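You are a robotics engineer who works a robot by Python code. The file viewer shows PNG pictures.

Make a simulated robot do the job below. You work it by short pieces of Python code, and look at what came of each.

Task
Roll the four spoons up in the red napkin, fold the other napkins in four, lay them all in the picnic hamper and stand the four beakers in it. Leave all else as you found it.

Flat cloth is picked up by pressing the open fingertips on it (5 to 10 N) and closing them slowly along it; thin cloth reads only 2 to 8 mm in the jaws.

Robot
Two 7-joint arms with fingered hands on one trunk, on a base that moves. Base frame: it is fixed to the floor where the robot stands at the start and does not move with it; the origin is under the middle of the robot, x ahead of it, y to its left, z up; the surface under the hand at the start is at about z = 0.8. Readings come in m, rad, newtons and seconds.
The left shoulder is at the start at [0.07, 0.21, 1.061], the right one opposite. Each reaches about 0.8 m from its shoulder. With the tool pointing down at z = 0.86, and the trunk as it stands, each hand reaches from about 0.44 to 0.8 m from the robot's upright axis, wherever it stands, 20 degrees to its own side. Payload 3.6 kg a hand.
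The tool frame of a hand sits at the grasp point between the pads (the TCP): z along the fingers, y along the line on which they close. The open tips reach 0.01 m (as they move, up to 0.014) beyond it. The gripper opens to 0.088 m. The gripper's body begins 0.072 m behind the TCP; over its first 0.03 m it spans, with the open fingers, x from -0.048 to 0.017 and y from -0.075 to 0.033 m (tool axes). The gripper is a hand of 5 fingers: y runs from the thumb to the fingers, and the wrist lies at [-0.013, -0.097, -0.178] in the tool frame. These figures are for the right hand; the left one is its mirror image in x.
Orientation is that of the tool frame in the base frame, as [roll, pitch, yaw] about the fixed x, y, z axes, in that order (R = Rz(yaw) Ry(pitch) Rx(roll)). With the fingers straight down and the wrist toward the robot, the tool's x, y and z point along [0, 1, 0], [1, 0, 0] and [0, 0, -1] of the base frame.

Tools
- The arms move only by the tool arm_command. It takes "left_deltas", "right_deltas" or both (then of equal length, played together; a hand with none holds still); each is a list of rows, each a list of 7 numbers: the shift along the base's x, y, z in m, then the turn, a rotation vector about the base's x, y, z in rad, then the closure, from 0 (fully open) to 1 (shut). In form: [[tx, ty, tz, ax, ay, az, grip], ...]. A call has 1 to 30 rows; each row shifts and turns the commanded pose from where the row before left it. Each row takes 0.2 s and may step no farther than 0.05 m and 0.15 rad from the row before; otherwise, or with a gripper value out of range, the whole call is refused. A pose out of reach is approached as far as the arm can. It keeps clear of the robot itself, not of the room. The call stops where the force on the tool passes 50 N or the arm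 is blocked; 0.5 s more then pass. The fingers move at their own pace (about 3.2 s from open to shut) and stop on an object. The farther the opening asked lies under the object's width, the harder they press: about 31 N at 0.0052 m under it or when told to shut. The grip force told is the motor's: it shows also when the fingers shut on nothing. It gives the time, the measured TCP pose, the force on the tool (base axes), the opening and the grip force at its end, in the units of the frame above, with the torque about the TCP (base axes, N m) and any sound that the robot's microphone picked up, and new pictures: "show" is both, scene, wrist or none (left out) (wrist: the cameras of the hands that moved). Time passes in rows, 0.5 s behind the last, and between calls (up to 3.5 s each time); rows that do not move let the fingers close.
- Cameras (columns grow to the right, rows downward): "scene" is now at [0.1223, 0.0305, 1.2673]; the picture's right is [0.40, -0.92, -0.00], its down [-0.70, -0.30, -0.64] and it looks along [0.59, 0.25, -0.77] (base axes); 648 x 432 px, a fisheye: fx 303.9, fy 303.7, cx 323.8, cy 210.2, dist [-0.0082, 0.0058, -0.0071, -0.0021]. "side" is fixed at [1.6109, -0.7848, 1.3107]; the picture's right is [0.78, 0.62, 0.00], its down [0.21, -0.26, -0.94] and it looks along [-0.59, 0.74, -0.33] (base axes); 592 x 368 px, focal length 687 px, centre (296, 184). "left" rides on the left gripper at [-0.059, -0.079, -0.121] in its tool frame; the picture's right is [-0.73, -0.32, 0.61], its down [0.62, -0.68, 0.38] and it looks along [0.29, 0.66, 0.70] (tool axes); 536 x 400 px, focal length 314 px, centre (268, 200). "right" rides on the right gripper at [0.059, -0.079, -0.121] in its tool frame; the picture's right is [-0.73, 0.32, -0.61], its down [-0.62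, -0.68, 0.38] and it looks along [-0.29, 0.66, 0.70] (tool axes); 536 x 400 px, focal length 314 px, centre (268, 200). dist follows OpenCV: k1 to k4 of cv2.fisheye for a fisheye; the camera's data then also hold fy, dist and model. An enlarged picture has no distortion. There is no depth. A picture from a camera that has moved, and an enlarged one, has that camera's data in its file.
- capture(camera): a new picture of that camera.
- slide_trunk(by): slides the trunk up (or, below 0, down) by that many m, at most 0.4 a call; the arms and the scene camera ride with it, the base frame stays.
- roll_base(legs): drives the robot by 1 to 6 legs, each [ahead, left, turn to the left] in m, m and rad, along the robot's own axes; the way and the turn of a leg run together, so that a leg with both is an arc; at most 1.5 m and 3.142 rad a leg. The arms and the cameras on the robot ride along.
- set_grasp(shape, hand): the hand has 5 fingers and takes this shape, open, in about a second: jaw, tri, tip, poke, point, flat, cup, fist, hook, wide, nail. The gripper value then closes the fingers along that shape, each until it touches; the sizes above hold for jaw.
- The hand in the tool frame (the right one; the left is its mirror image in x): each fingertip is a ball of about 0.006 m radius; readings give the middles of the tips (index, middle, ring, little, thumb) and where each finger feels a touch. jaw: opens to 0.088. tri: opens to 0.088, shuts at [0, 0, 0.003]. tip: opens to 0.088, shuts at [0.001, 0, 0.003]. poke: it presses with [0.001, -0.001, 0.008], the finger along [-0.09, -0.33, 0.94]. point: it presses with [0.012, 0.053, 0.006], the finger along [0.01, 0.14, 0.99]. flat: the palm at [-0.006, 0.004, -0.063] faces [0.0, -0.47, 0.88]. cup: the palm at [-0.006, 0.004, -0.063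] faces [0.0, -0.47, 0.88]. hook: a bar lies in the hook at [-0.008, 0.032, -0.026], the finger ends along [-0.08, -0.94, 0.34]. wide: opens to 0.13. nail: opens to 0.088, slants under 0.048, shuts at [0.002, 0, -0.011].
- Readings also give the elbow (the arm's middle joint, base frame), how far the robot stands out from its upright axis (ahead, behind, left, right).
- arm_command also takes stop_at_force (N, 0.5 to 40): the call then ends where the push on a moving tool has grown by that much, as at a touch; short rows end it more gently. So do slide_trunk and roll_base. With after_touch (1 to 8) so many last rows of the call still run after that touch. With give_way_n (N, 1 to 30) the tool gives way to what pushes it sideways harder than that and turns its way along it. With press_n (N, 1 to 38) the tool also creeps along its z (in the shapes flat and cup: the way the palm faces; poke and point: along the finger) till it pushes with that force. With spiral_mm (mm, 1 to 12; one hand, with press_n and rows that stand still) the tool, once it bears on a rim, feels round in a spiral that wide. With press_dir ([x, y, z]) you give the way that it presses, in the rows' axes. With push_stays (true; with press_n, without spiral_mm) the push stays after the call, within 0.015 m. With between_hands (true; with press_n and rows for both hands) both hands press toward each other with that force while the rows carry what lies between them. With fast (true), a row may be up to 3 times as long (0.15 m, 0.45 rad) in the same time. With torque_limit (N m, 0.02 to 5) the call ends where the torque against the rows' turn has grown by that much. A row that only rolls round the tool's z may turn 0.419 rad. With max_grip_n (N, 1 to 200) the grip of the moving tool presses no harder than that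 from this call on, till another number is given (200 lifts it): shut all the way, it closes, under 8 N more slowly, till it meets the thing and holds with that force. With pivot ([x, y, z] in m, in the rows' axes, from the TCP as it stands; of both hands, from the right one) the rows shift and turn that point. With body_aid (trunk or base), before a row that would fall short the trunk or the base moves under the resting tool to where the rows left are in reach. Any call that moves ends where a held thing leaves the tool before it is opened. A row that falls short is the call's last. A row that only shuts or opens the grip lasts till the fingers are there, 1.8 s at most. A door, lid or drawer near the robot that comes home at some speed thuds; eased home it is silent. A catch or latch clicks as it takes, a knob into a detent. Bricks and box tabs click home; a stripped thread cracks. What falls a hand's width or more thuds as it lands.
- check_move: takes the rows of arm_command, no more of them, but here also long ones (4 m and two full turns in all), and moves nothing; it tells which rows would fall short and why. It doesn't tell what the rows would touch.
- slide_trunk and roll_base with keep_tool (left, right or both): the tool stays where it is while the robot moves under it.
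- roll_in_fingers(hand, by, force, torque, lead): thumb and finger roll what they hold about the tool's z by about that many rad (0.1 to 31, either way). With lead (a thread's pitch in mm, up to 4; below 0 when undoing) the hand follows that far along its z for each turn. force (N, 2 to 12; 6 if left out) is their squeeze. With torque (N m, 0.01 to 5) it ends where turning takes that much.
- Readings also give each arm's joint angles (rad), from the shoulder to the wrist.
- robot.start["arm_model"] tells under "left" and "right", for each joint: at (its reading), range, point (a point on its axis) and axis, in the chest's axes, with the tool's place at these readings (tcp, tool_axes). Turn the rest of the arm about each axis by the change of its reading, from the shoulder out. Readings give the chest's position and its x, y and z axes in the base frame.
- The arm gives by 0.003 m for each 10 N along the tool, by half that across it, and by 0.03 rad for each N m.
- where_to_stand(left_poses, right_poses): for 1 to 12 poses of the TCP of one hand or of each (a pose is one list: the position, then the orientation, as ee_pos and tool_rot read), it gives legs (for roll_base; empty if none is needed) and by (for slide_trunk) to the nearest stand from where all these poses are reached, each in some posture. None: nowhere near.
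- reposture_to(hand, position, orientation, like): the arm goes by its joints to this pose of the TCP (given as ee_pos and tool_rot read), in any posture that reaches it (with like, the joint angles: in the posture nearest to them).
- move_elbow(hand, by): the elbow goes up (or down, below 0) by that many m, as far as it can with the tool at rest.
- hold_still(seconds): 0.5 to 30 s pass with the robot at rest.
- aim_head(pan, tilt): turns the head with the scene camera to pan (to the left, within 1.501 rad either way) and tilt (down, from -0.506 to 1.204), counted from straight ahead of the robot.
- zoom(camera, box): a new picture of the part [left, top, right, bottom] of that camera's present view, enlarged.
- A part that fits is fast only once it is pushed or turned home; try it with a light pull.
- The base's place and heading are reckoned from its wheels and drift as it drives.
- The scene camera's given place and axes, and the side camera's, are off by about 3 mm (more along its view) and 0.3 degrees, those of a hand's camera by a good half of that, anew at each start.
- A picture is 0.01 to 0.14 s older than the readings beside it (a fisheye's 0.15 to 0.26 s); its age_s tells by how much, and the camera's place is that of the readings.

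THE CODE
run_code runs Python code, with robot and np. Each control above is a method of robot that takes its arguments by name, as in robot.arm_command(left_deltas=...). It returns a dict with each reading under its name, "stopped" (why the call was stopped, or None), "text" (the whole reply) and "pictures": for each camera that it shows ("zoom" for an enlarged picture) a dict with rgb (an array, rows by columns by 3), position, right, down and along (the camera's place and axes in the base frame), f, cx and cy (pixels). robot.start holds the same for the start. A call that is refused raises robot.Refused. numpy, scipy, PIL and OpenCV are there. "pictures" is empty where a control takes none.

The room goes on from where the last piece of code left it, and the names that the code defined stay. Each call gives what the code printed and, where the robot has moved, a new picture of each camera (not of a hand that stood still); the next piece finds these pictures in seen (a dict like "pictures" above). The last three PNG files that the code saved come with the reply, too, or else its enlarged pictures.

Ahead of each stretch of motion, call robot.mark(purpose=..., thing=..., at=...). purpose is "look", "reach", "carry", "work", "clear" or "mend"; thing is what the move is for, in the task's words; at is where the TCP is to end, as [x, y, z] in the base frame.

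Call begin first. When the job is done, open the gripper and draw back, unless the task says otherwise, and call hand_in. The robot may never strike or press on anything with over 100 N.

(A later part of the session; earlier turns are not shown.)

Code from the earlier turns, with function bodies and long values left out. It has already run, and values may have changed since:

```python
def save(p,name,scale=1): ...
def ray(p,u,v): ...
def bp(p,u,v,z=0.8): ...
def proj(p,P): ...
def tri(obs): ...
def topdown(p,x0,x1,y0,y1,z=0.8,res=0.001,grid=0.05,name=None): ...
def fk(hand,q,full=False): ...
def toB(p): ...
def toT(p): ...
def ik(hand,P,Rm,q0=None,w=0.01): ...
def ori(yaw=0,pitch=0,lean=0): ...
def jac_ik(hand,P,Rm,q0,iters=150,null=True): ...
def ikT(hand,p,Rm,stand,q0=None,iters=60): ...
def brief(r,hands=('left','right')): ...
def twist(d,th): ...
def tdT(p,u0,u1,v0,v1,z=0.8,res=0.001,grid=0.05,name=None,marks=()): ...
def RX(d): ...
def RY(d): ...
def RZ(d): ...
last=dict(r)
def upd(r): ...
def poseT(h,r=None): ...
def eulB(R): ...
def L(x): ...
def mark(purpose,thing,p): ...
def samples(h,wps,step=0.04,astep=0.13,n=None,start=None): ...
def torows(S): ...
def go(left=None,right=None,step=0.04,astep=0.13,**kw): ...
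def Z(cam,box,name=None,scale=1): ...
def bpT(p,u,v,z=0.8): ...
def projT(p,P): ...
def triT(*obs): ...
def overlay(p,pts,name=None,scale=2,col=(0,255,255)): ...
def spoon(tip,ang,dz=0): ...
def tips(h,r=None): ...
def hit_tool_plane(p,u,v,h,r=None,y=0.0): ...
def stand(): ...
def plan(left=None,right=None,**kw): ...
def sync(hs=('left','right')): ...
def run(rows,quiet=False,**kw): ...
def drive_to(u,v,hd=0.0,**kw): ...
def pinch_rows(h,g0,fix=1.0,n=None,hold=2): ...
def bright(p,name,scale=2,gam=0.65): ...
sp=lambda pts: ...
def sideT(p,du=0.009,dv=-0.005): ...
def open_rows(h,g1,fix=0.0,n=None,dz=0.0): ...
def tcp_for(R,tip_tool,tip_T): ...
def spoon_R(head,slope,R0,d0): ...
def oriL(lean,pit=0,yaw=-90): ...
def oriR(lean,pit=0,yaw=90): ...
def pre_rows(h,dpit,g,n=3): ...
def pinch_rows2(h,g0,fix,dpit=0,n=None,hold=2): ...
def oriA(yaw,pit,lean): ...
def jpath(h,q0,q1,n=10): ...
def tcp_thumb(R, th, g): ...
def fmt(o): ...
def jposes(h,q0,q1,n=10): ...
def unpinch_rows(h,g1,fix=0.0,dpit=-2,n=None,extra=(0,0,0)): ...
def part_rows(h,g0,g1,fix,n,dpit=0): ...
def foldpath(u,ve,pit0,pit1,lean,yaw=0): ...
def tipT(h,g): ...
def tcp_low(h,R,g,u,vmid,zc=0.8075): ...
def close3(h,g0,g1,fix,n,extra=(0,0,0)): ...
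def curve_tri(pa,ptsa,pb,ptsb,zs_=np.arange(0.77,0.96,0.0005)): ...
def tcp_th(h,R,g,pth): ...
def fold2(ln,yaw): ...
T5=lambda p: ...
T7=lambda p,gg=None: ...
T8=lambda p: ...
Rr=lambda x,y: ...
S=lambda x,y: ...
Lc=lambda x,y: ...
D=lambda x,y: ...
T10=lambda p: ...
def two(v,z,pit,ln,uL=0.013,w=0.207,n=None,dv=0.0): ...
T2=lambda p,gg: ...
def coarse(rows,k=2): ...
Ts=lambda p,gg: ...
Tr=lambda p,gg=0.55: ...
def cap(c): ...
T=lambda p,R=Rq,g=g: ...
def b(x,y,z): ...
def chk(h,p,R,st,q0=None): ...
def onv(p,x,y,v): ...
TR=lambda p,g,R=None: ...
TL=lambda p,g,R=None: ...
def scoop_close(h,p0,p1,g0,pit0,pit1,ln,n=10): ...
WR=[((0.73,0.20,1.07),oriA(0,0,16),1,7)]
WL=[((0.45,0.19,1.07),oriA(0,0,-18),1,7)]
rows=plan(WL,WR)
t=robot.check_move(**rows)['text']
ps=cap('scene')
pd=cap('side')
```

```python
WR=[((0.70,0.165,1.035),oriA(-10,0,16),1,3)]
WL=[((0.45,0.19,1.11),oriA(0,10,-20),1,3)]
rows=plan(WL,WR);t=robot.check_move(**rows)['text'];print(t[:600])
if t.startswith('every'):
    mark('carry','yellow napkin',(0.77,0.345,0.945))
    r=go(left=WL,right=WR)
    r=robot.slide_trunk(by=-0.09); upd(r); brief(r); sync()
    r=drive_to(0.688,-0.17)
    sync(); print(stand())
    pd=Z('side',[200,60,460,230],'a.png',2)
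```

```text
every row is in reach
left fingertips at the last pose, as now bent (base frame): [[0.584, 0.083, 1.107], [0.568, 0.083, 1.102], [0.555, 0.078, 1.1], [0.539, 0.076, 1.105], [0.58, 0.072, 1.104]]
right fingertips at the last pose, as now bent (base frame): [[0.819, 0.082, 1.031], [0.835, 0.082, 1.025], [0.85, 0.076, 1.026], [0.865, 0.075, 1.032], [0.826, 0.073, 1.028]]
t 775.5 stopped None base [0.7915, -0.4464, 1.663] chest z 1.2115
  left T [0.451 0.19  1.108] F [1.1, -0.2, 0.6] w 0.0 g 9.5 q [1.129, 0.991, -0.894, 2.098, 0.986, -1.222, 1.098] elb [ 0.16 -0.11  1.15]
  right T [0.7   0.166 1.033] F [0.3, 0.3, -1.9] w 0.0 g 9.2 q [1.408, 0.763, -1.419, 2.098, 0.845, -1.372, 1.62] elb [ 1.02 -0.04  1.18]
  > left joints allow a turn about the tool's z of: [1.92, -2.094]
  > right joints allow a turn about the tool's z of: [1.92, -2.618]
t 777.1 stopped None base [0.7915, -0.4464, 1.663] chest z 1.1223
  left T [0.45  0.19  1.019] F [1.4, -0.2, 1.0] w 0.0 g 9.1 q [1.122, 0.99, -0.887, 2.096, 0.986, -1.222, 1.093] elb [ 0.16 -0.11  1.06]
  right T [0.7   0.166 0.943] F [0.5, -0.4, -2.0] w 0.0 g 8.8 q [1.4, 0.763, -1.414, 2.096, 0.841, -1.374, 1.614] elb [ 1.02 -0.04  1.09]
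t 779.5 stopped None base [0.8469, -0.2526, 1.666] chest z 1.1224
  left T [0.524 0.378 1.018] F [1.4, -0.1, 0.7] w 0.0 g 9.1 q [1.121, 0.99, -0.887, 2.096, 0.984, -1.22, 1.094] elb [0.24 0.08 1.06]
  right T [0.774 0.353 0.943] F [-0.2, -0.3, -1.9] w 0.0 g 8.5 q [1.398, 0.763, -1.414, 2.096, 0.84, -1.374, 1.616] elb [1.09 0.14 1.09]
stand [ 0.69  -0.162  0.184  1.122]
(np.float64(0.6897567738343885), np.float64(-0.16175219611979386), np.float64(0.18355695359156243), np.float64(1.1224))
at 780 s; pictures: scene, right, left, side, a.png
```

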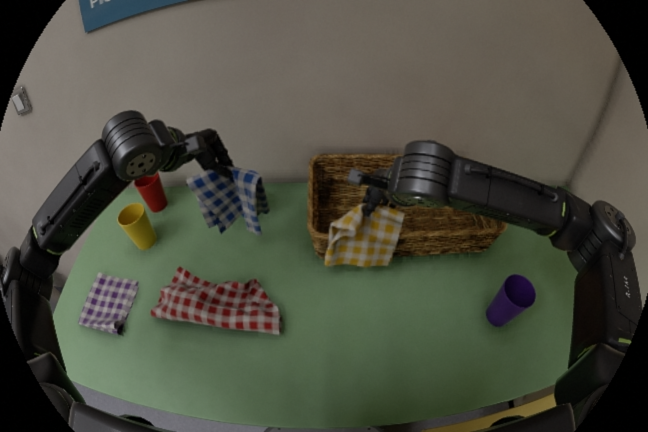

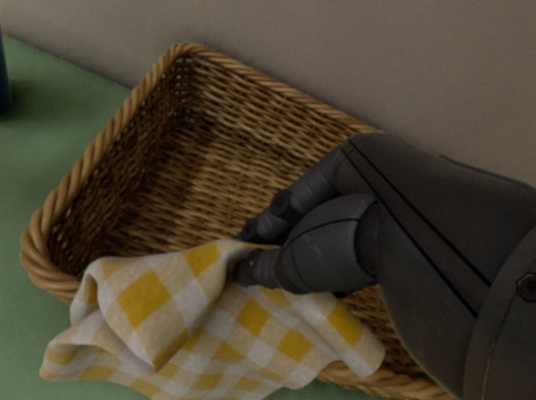

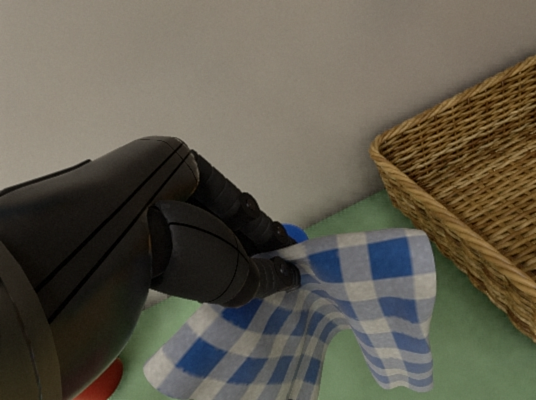

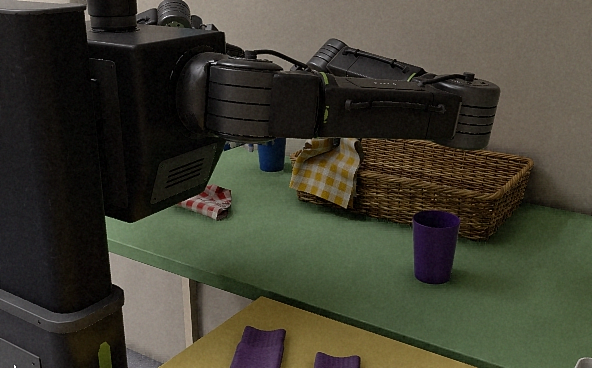

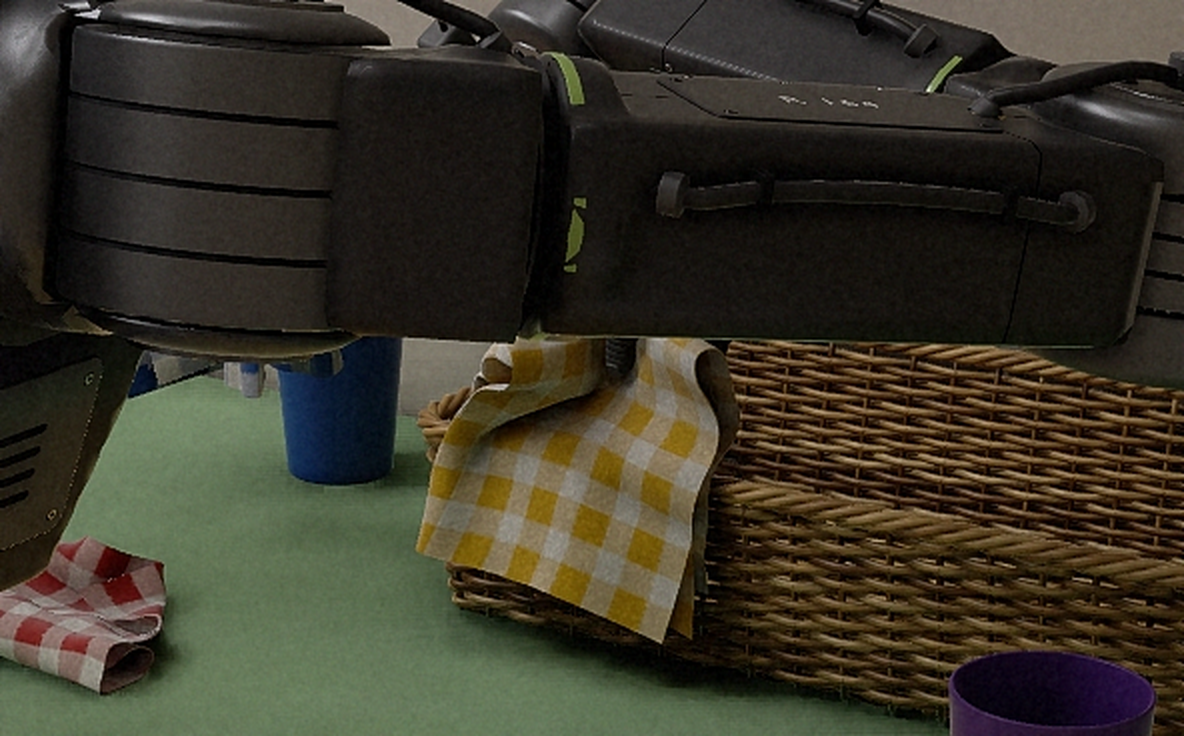

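```python
ps=Z('scene',[305,180,415,290],'a.png',2)
pr=cap('right');bright(pr,'b.png',2,0.7)
pd=Z('side',[265,120,385,220],'c.png',2)
```

```text
at 782 s; pictures: a.png, b.png, c.png
```

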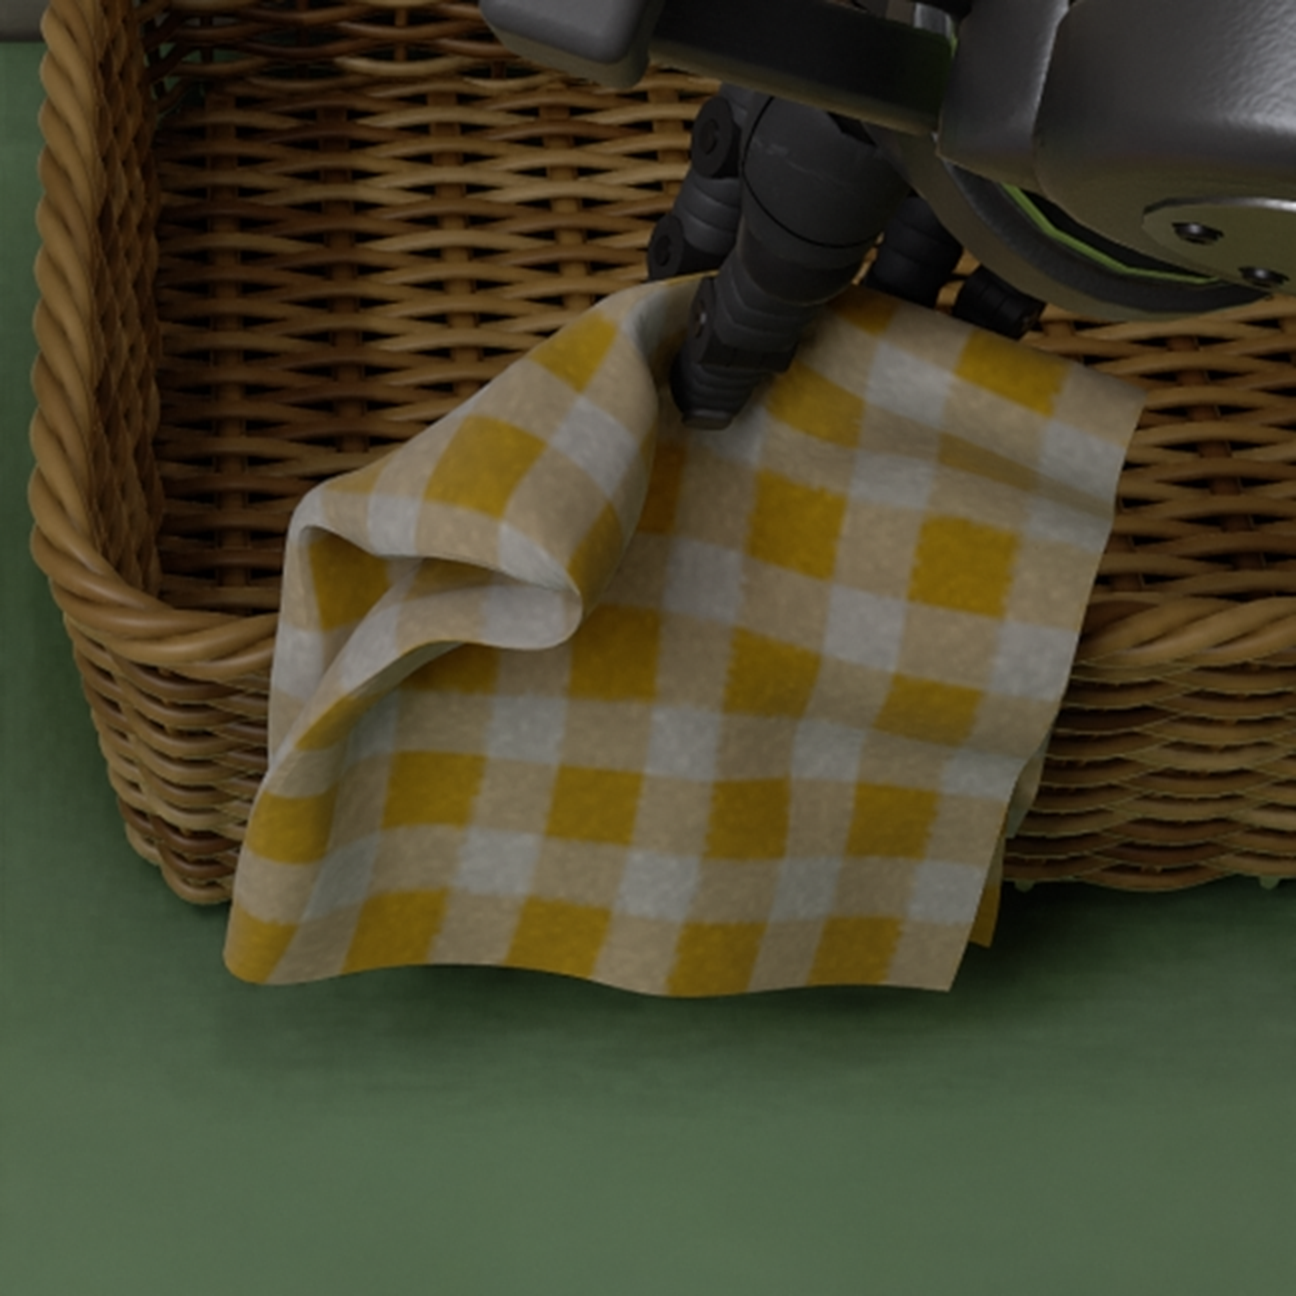

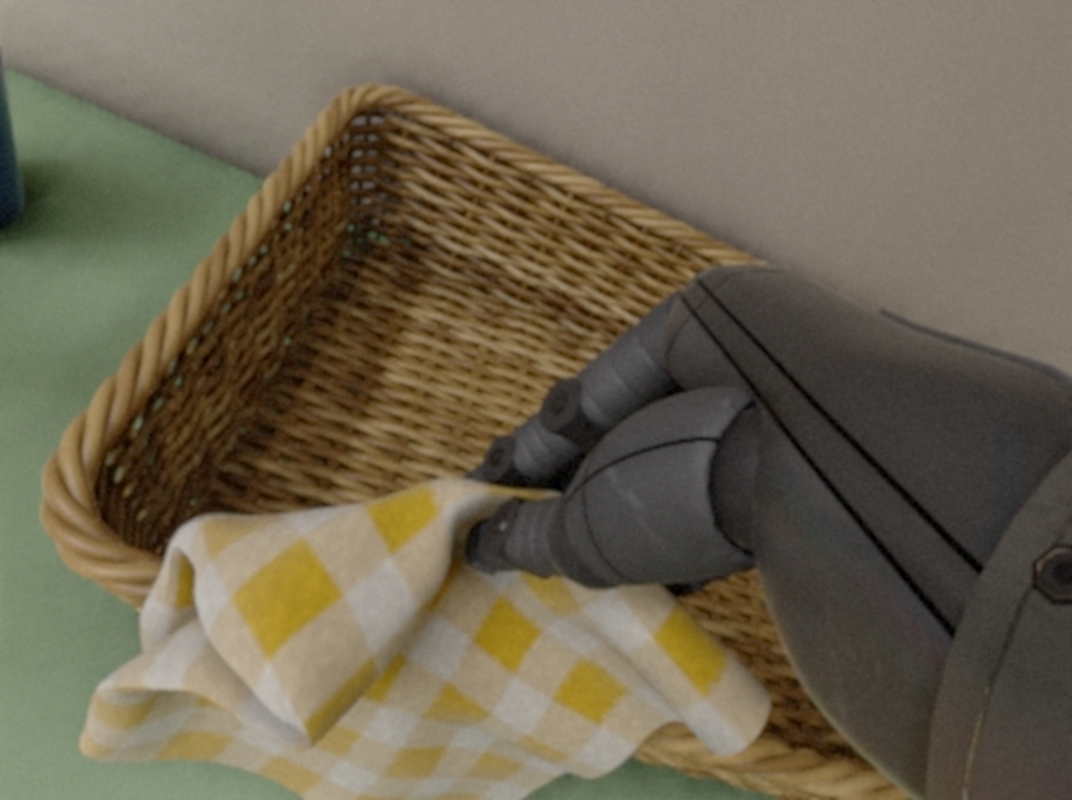

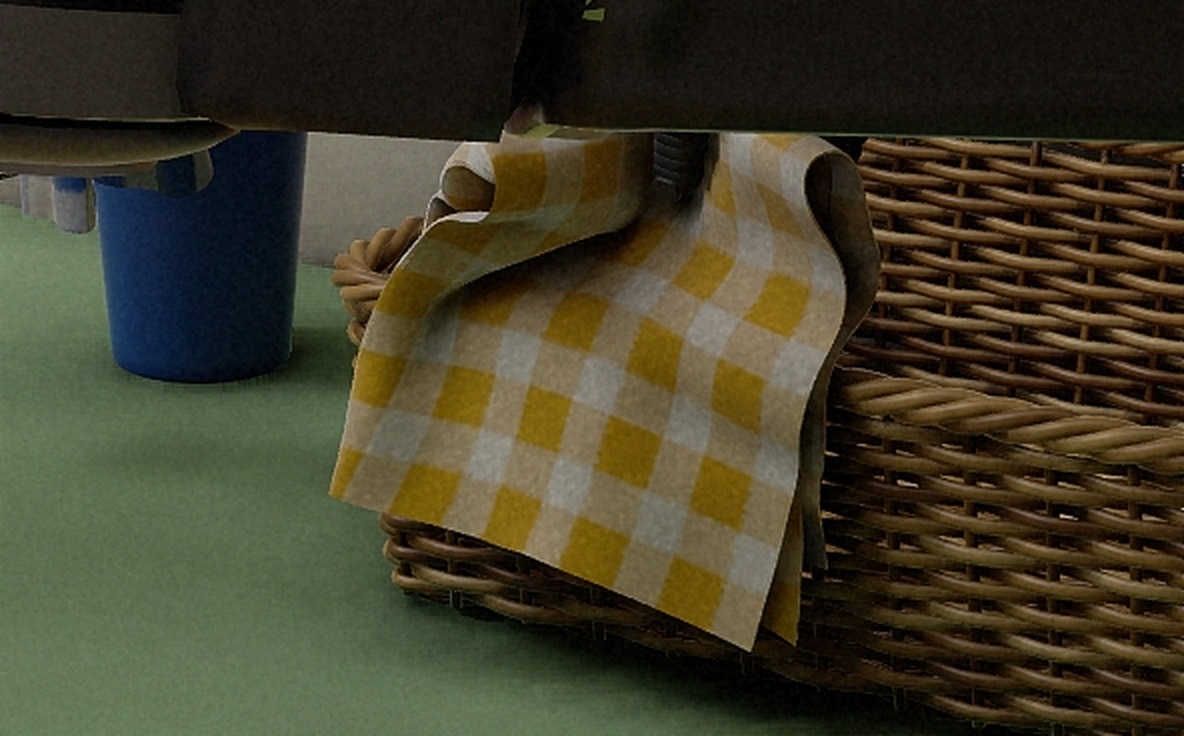

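```python
WR=[((0.772,0.345,0.955),oriA(-40,-32,14),1,6)]
rows=plan(None,WR);t=robot.check_move(**rows)['text'];print(t[:600])
if t.startswith('every'):
    mark('mend','yellow napkin',(0.772,0.345,0.955))
    r=go(right=WR)
    ps=Z('scene',[305,170,425,290],'a.png',1.5)
    pr=cap('right');bright(pr,'b.png',2,0.7)
    pd=Z('side',[265,110,385,220],'c.png',1.5)
```

```text
every row is in reach
right fingertips at the last pose, as now bent (base frame): [[0.877, 0.27, 0.952], [0.889, 0.26, 0.947], [0.9, 0.248, 0.951], [0.914, 0.243, 0.956], [0.879, 0.259, 0.955]]
t 783.4 stopped None base [0.8469, -0.2526, 1.666] chest z 1.1219
  right T [0.772 0.345 0.955] F [0.8, 0.8, -3.0] w 0.0 g 9.2 q [1.731, 0.674, -1.682, 1.805, 1.545, -1.365, 1.977] elb [1.07 0.16 1.16]
  > right joints allow a turn about the tool's z of: [0.873, -2.618]
at 784 s; pictures: scene, right, side, a.png, b.png, c.png
```

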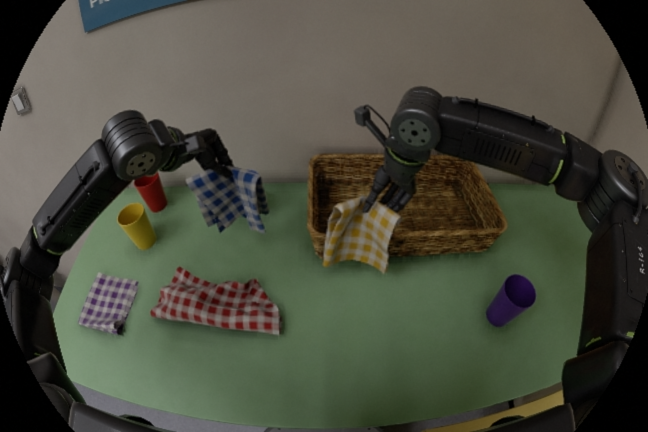

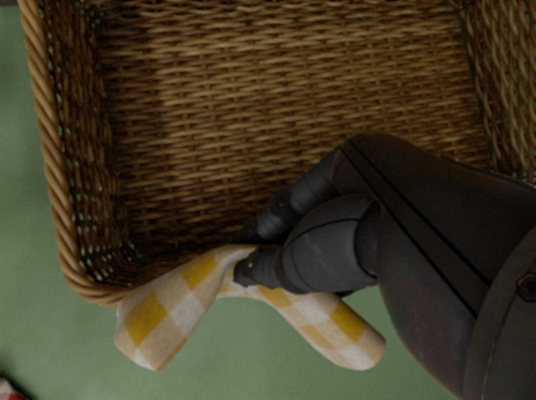

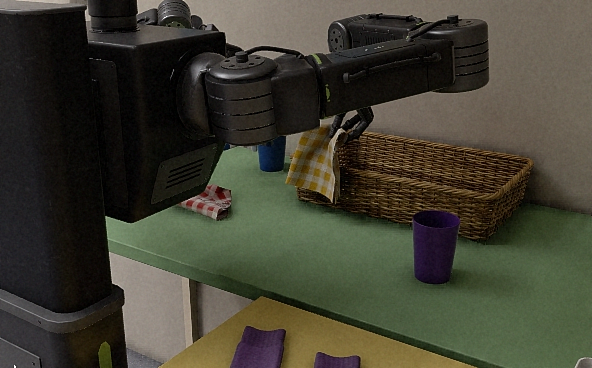

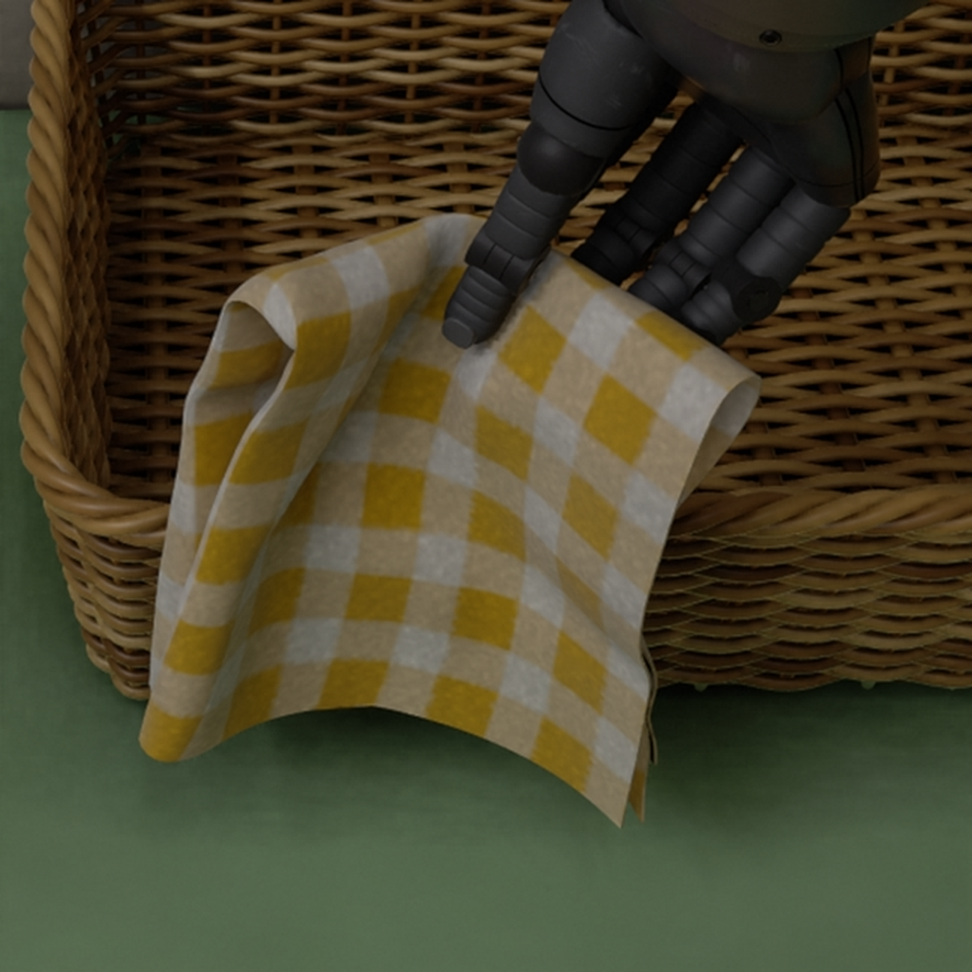

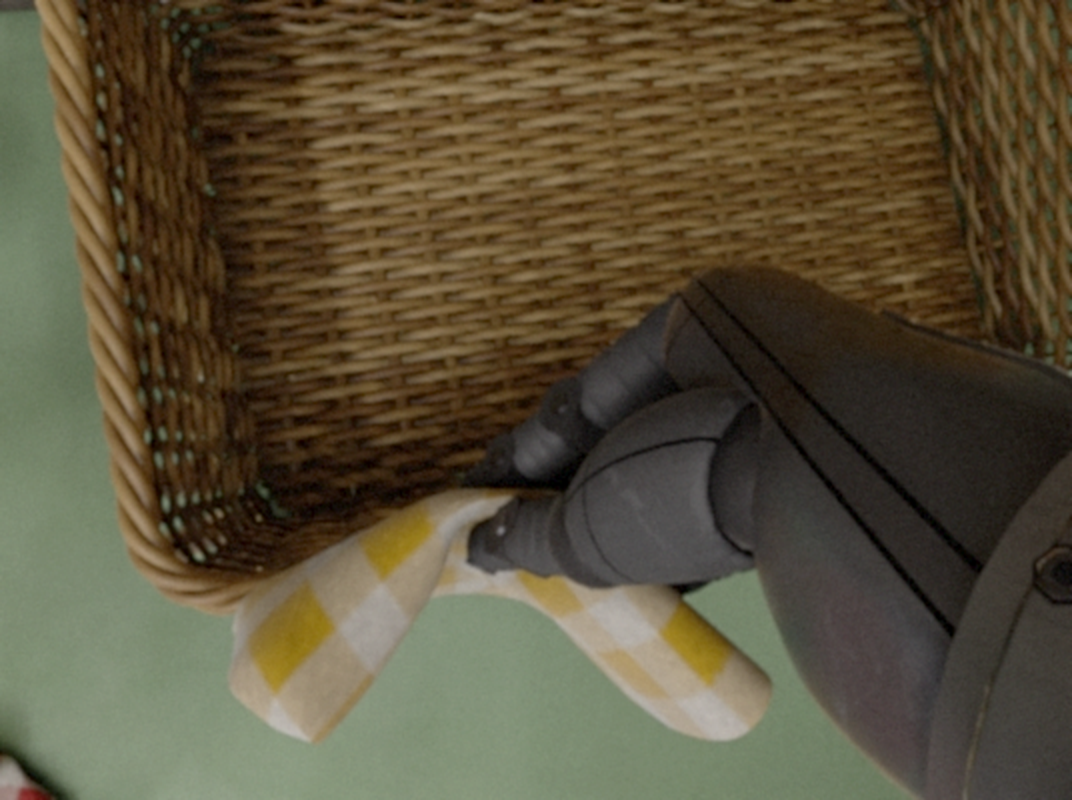

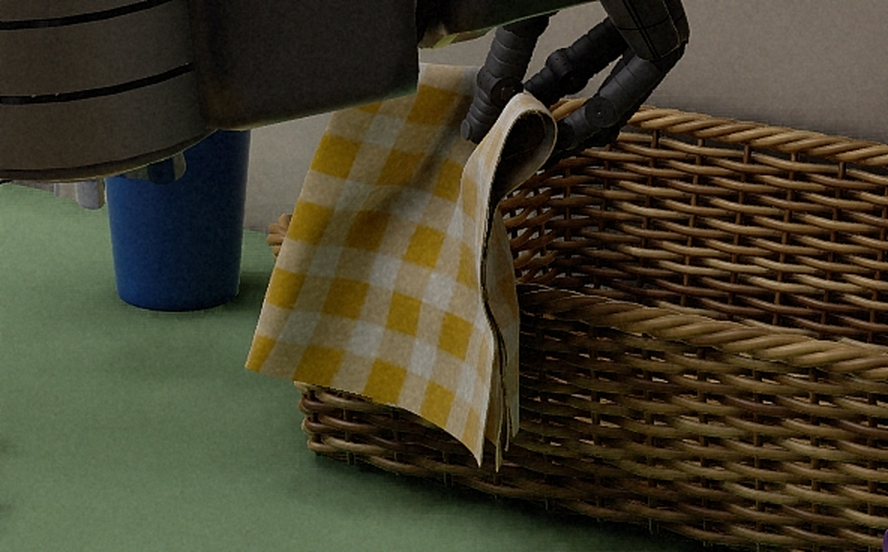

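```python
WR=[((0.772,0.378,0.94),oriA(-36,-35,14),1,3),((0.77,0.41,0.91),oriA(-27,-36,12),1,3)]
WR2=[((0.769,0.445,0.87),oriA(-14,-32,10),1,3),((0.768,0.472,0.835),oriA(-5,-28,10),1,3)]
rows=plan(None,WR+WR2);t=robot.check_move(**rows)['text'];print(t[:600])
if t.startswith('every'):
    mark('carry','yellow napkin',(0.768,0.472,0.835))
    r=go(right=WR)
    ps=Z('scene',[305,150,425,270],'a.png',1.5)
    pr=cap('right');bright(pr,'b.png',2,0.7)
    pd=Z('side',[280,110,400,210],'c.png',1.5)
```

```text
every row is in reach
right fingertips at the last pose, as now bent (base frame): [[0.859, 0.392, 0.831], [0.876, 0.391, 0.827], [0.89, 0.388, 0.832], [0.905, 0.392, 0.838], [0.867, 0.383, 0.834]]
t 785.4 stopped None base [0.8469, -0.2526, 1.666] chest z 1.1221
  right T [0.77  0.411 0.91 ] F [1.1, 1.0, -1.9] w 0.0 g 8.8 q [1.712, 0.476, -1.854, 1.337, 1.765, -1.216, 1.421] elb [1.02 0.19 1.15]
  > right joints allow a turn about the tool's z of: [0.524, -1.92]
at 786 s; pictures: scene, right, side, a.png, b.png, c.png
```

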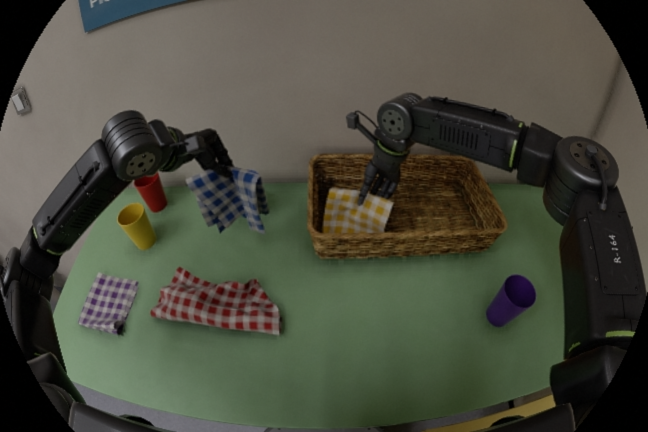

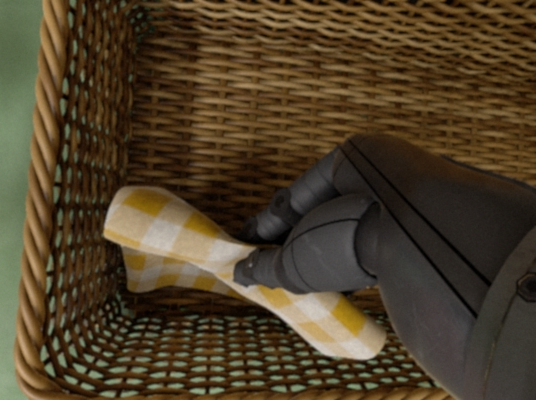

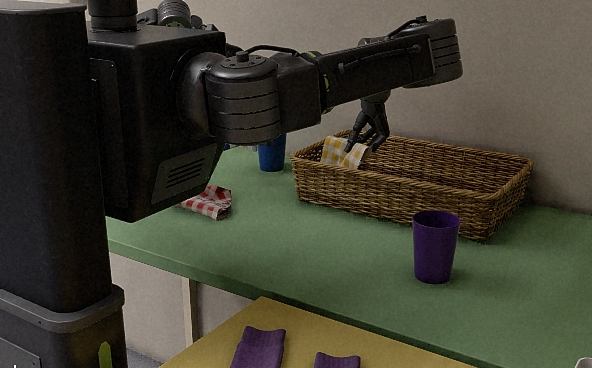

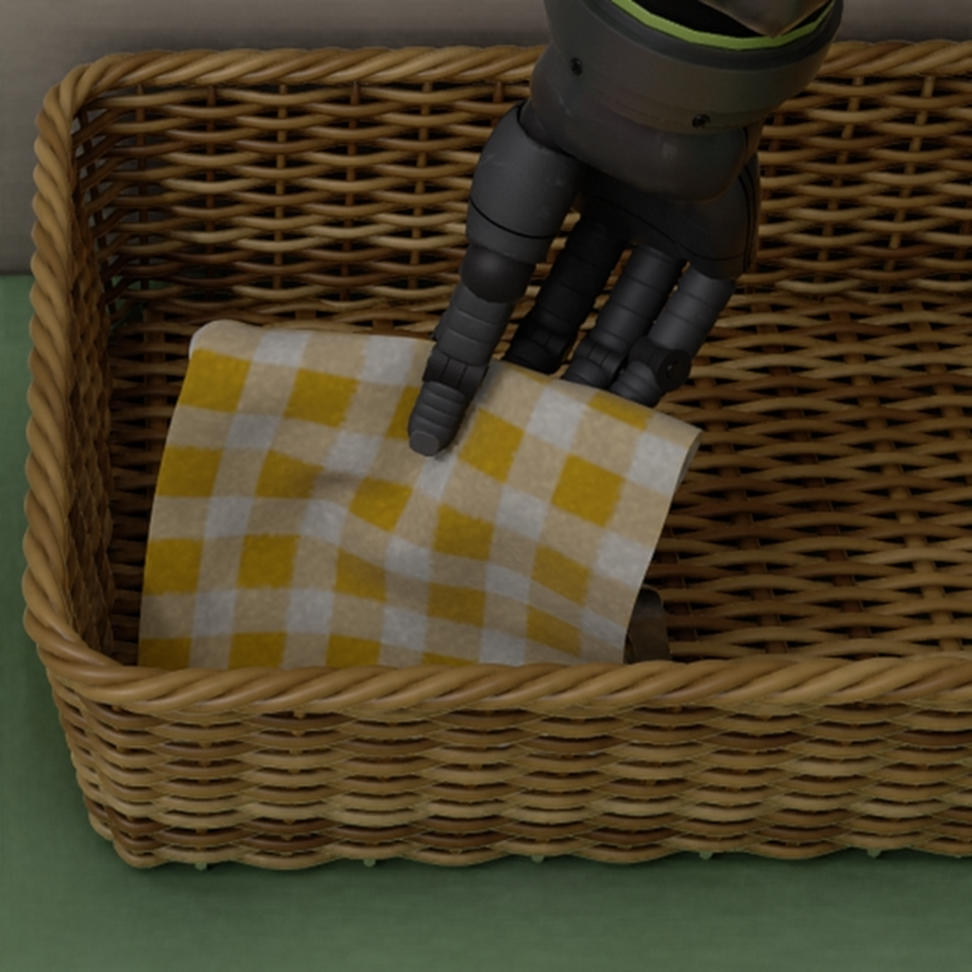

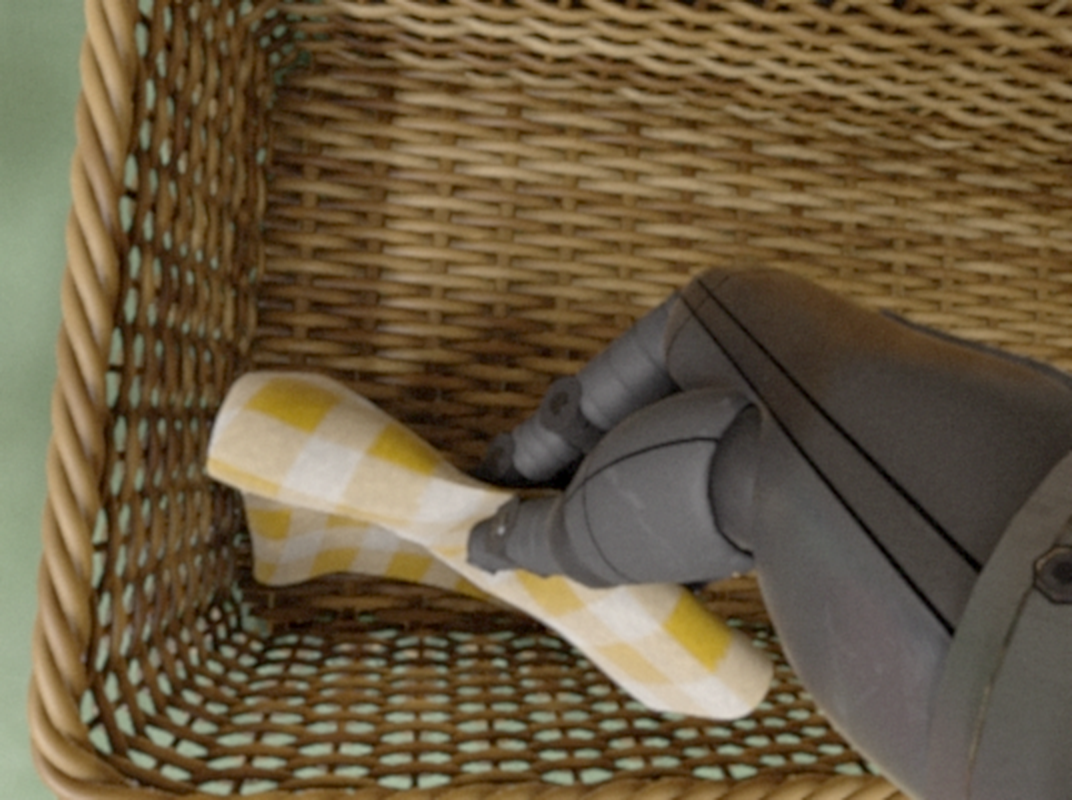

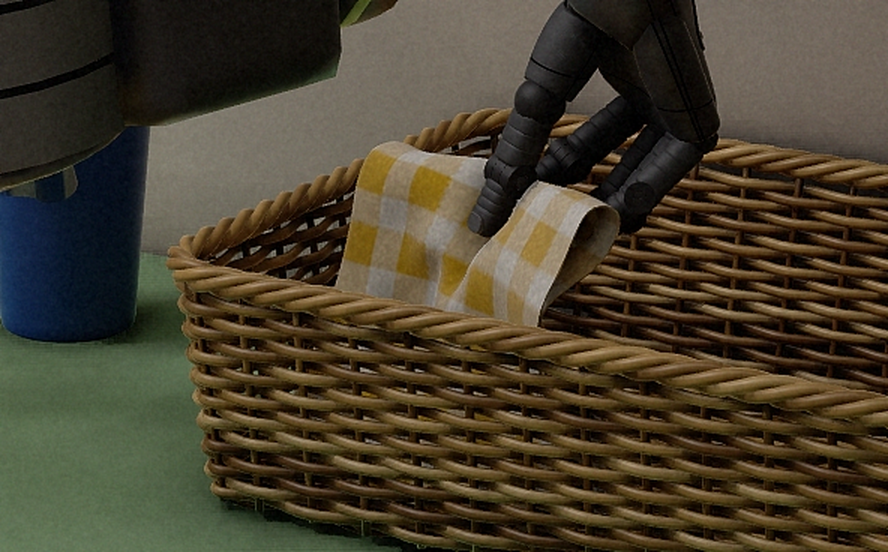

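```python
WR=[((0.77,0.442,0.906),oriA(-18,-34,11),1,3),((0.769,0.47,0.875),oriA(-10,-31,10),1,3),((0.768,0.482,0.836),oriA(-5,-28,10),1,3)]
rows=plan(None,WR);t=robot.check_move(**rows)['text'];print(t[:600])
if t.startswith('every'):
    mark('carry','yellow napkin',(0.768,0.482,0.836))
    r=go(right=WR)
    ps=Z('scene',[305,150,425,270],'a.png',1.5)
    pr=cap('right');bright(pr,'b.png',2,0.7)
    tdT(pr,0.66,0.92,0.32,0.58,z=0.812,res=0.0004,grid=0.02,name='c.png')
```

```text
every row is in reach
right fingertips at the last pose, as now bent (base frame): [[0.858, 0.402, 0.833], [0.875, 0.401, 0.829], [0.89, 0.398, 0.833], [0.904, 0.402, 0.839], [0.866, 0.393, 0.836]]
t 789.0 stopped None base [0.8469, -0.2526, 1.666] chest z 1.1221
  right T [0.768 0.484 0.836] F [1.3, 1.0, -1.0] w 0.0 g 9.1 q [1.494, 0.182, -1.785, 0.71, 1.714, -1.154, 0.7] elb [0.93 0.21 1.09]
  > right joints allow a turn about the tool's z of: [0.349, -0.698]
at 789 s; pictures: scene, right, side, a.png, b.png, c.png
```

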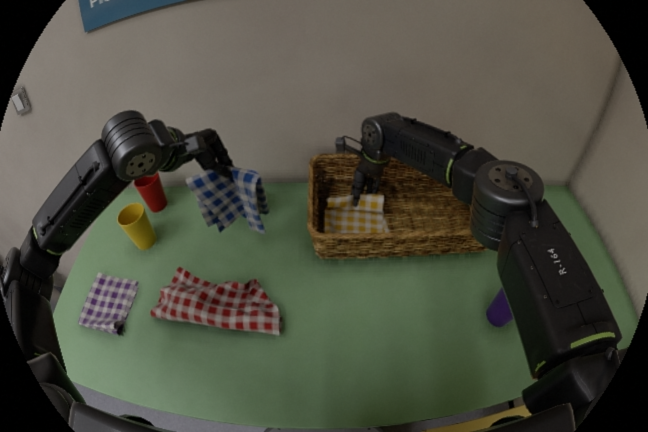

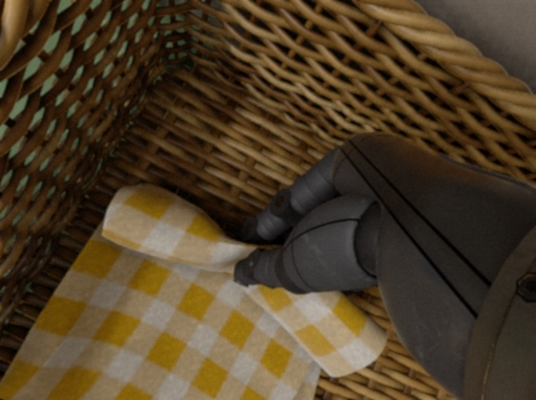

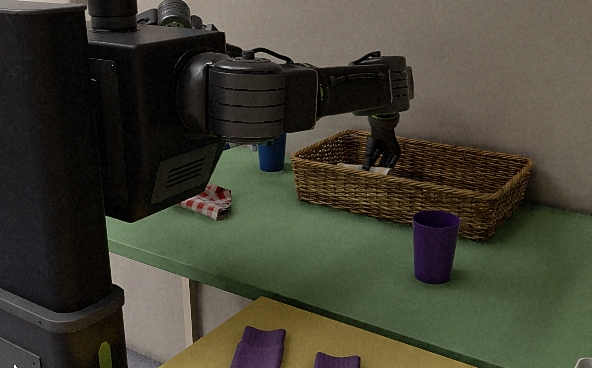

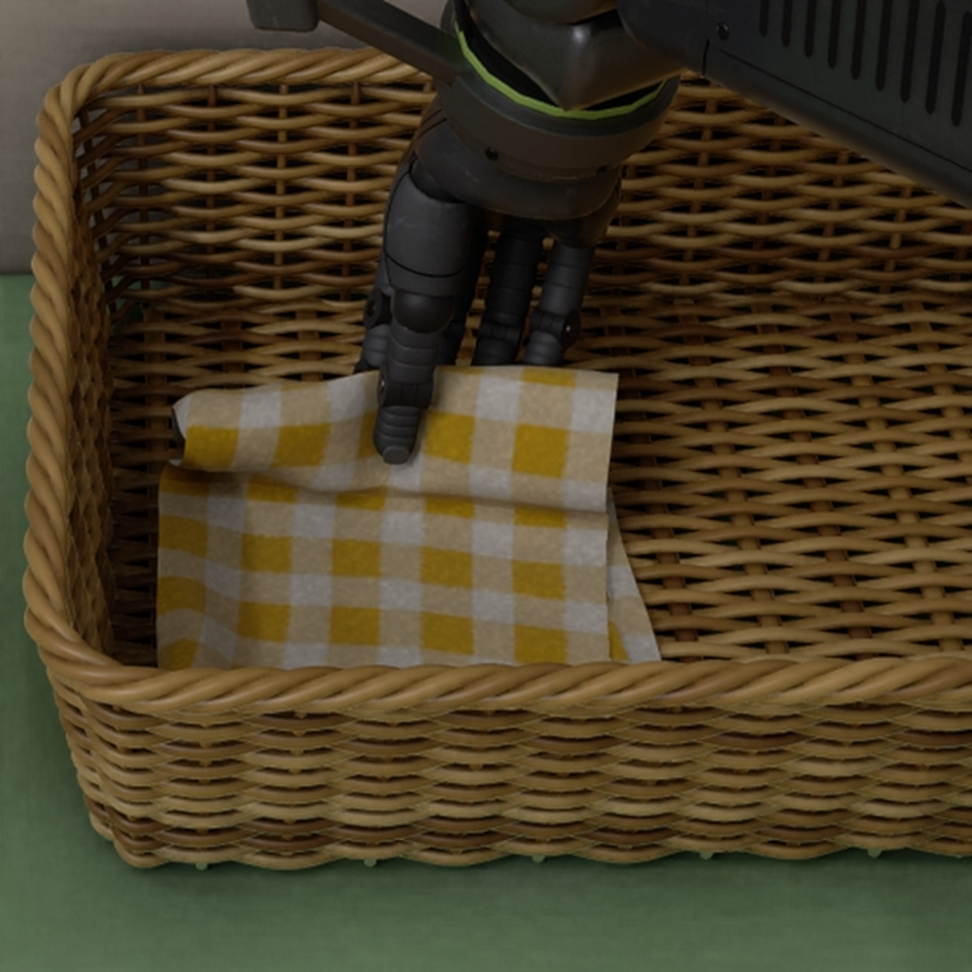

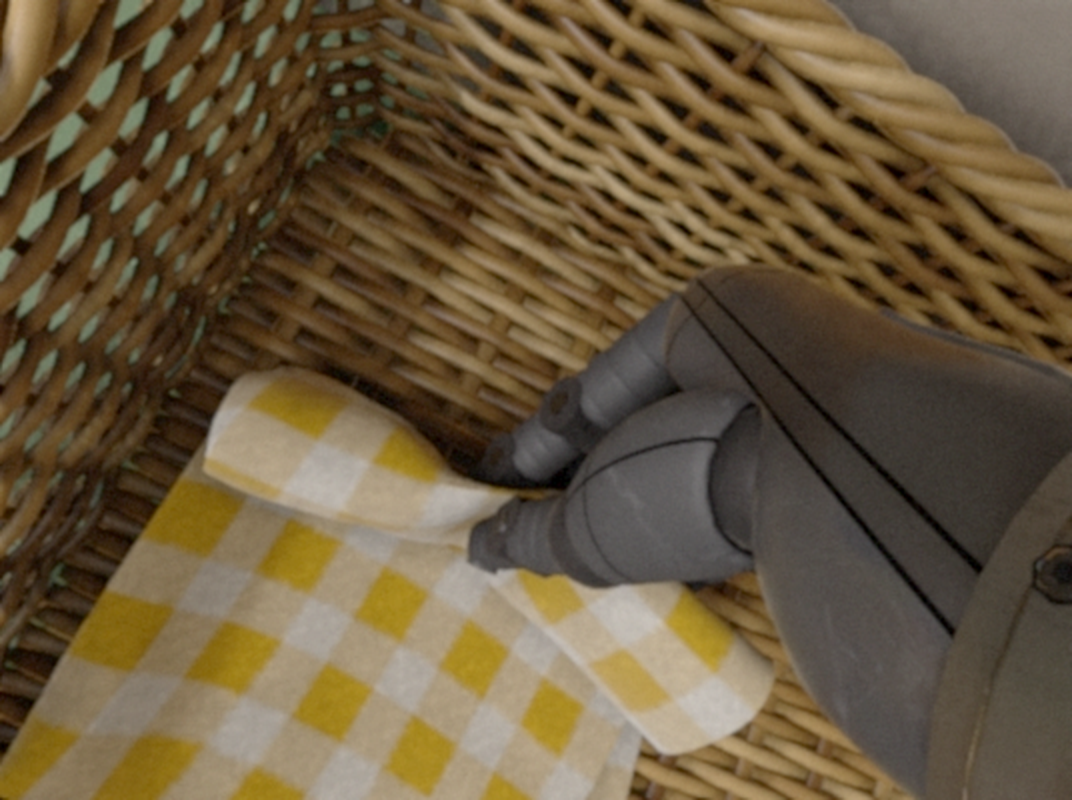

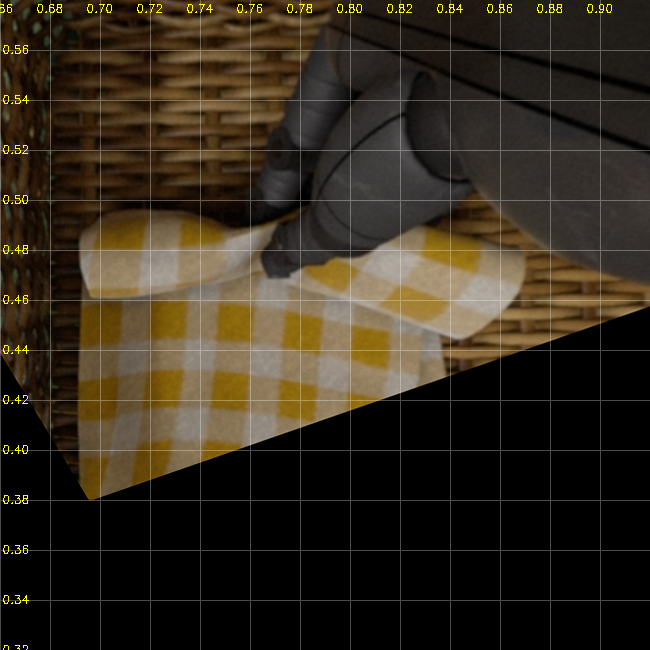

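```python
WR=[((0.768,0.487,0.838),oriA(-5,-28,10),1,1),((0.768,0.489,0.841),oriA(-5,-26,10),0.76,4),((0.768,0.508,0.848),oriA(-4,-12,10),0.76,3),((0.775,0.50,0.90),oriA(0,-4,10),0.76,2),((0.82,0.44,0.97),oriA(10,4,12),0.6,3)]
rows=plan(None,WR);t=robot.check_move(**rows)['text'];print(t[:100])
if t.startswith('every'):
    mark('clear','yellow napkin',(0.82,0.44,0.97))
    r=go(right=WR)
    ps=Z('scene',[305,150,425,270],'a.png',1.5)
    pr=cap('right');bright(pr,'b.png',2,0.7)
```

```text
every row is in reach
right fingertips at the last pose, as now bent (base frame): [[0.913, 0.364, 0
t 792.2 stopped None base [0.8469, -0.2526, 1.666] chest z 1.1225
  right T [0.82 0.44 0.97] F [0.0, 0.1, -1.8] w 0.0346 g 0.0 q [1.869, 0.768, -1.936, 1.723, 1.299, -0.759, 1.016] elb [1.1  0.14 1.18]
  > right joints allow a turn about the tool's z of: [1.745, -1.571]
at 793 s; pictures: scene, right, side, a.png, b.png
```

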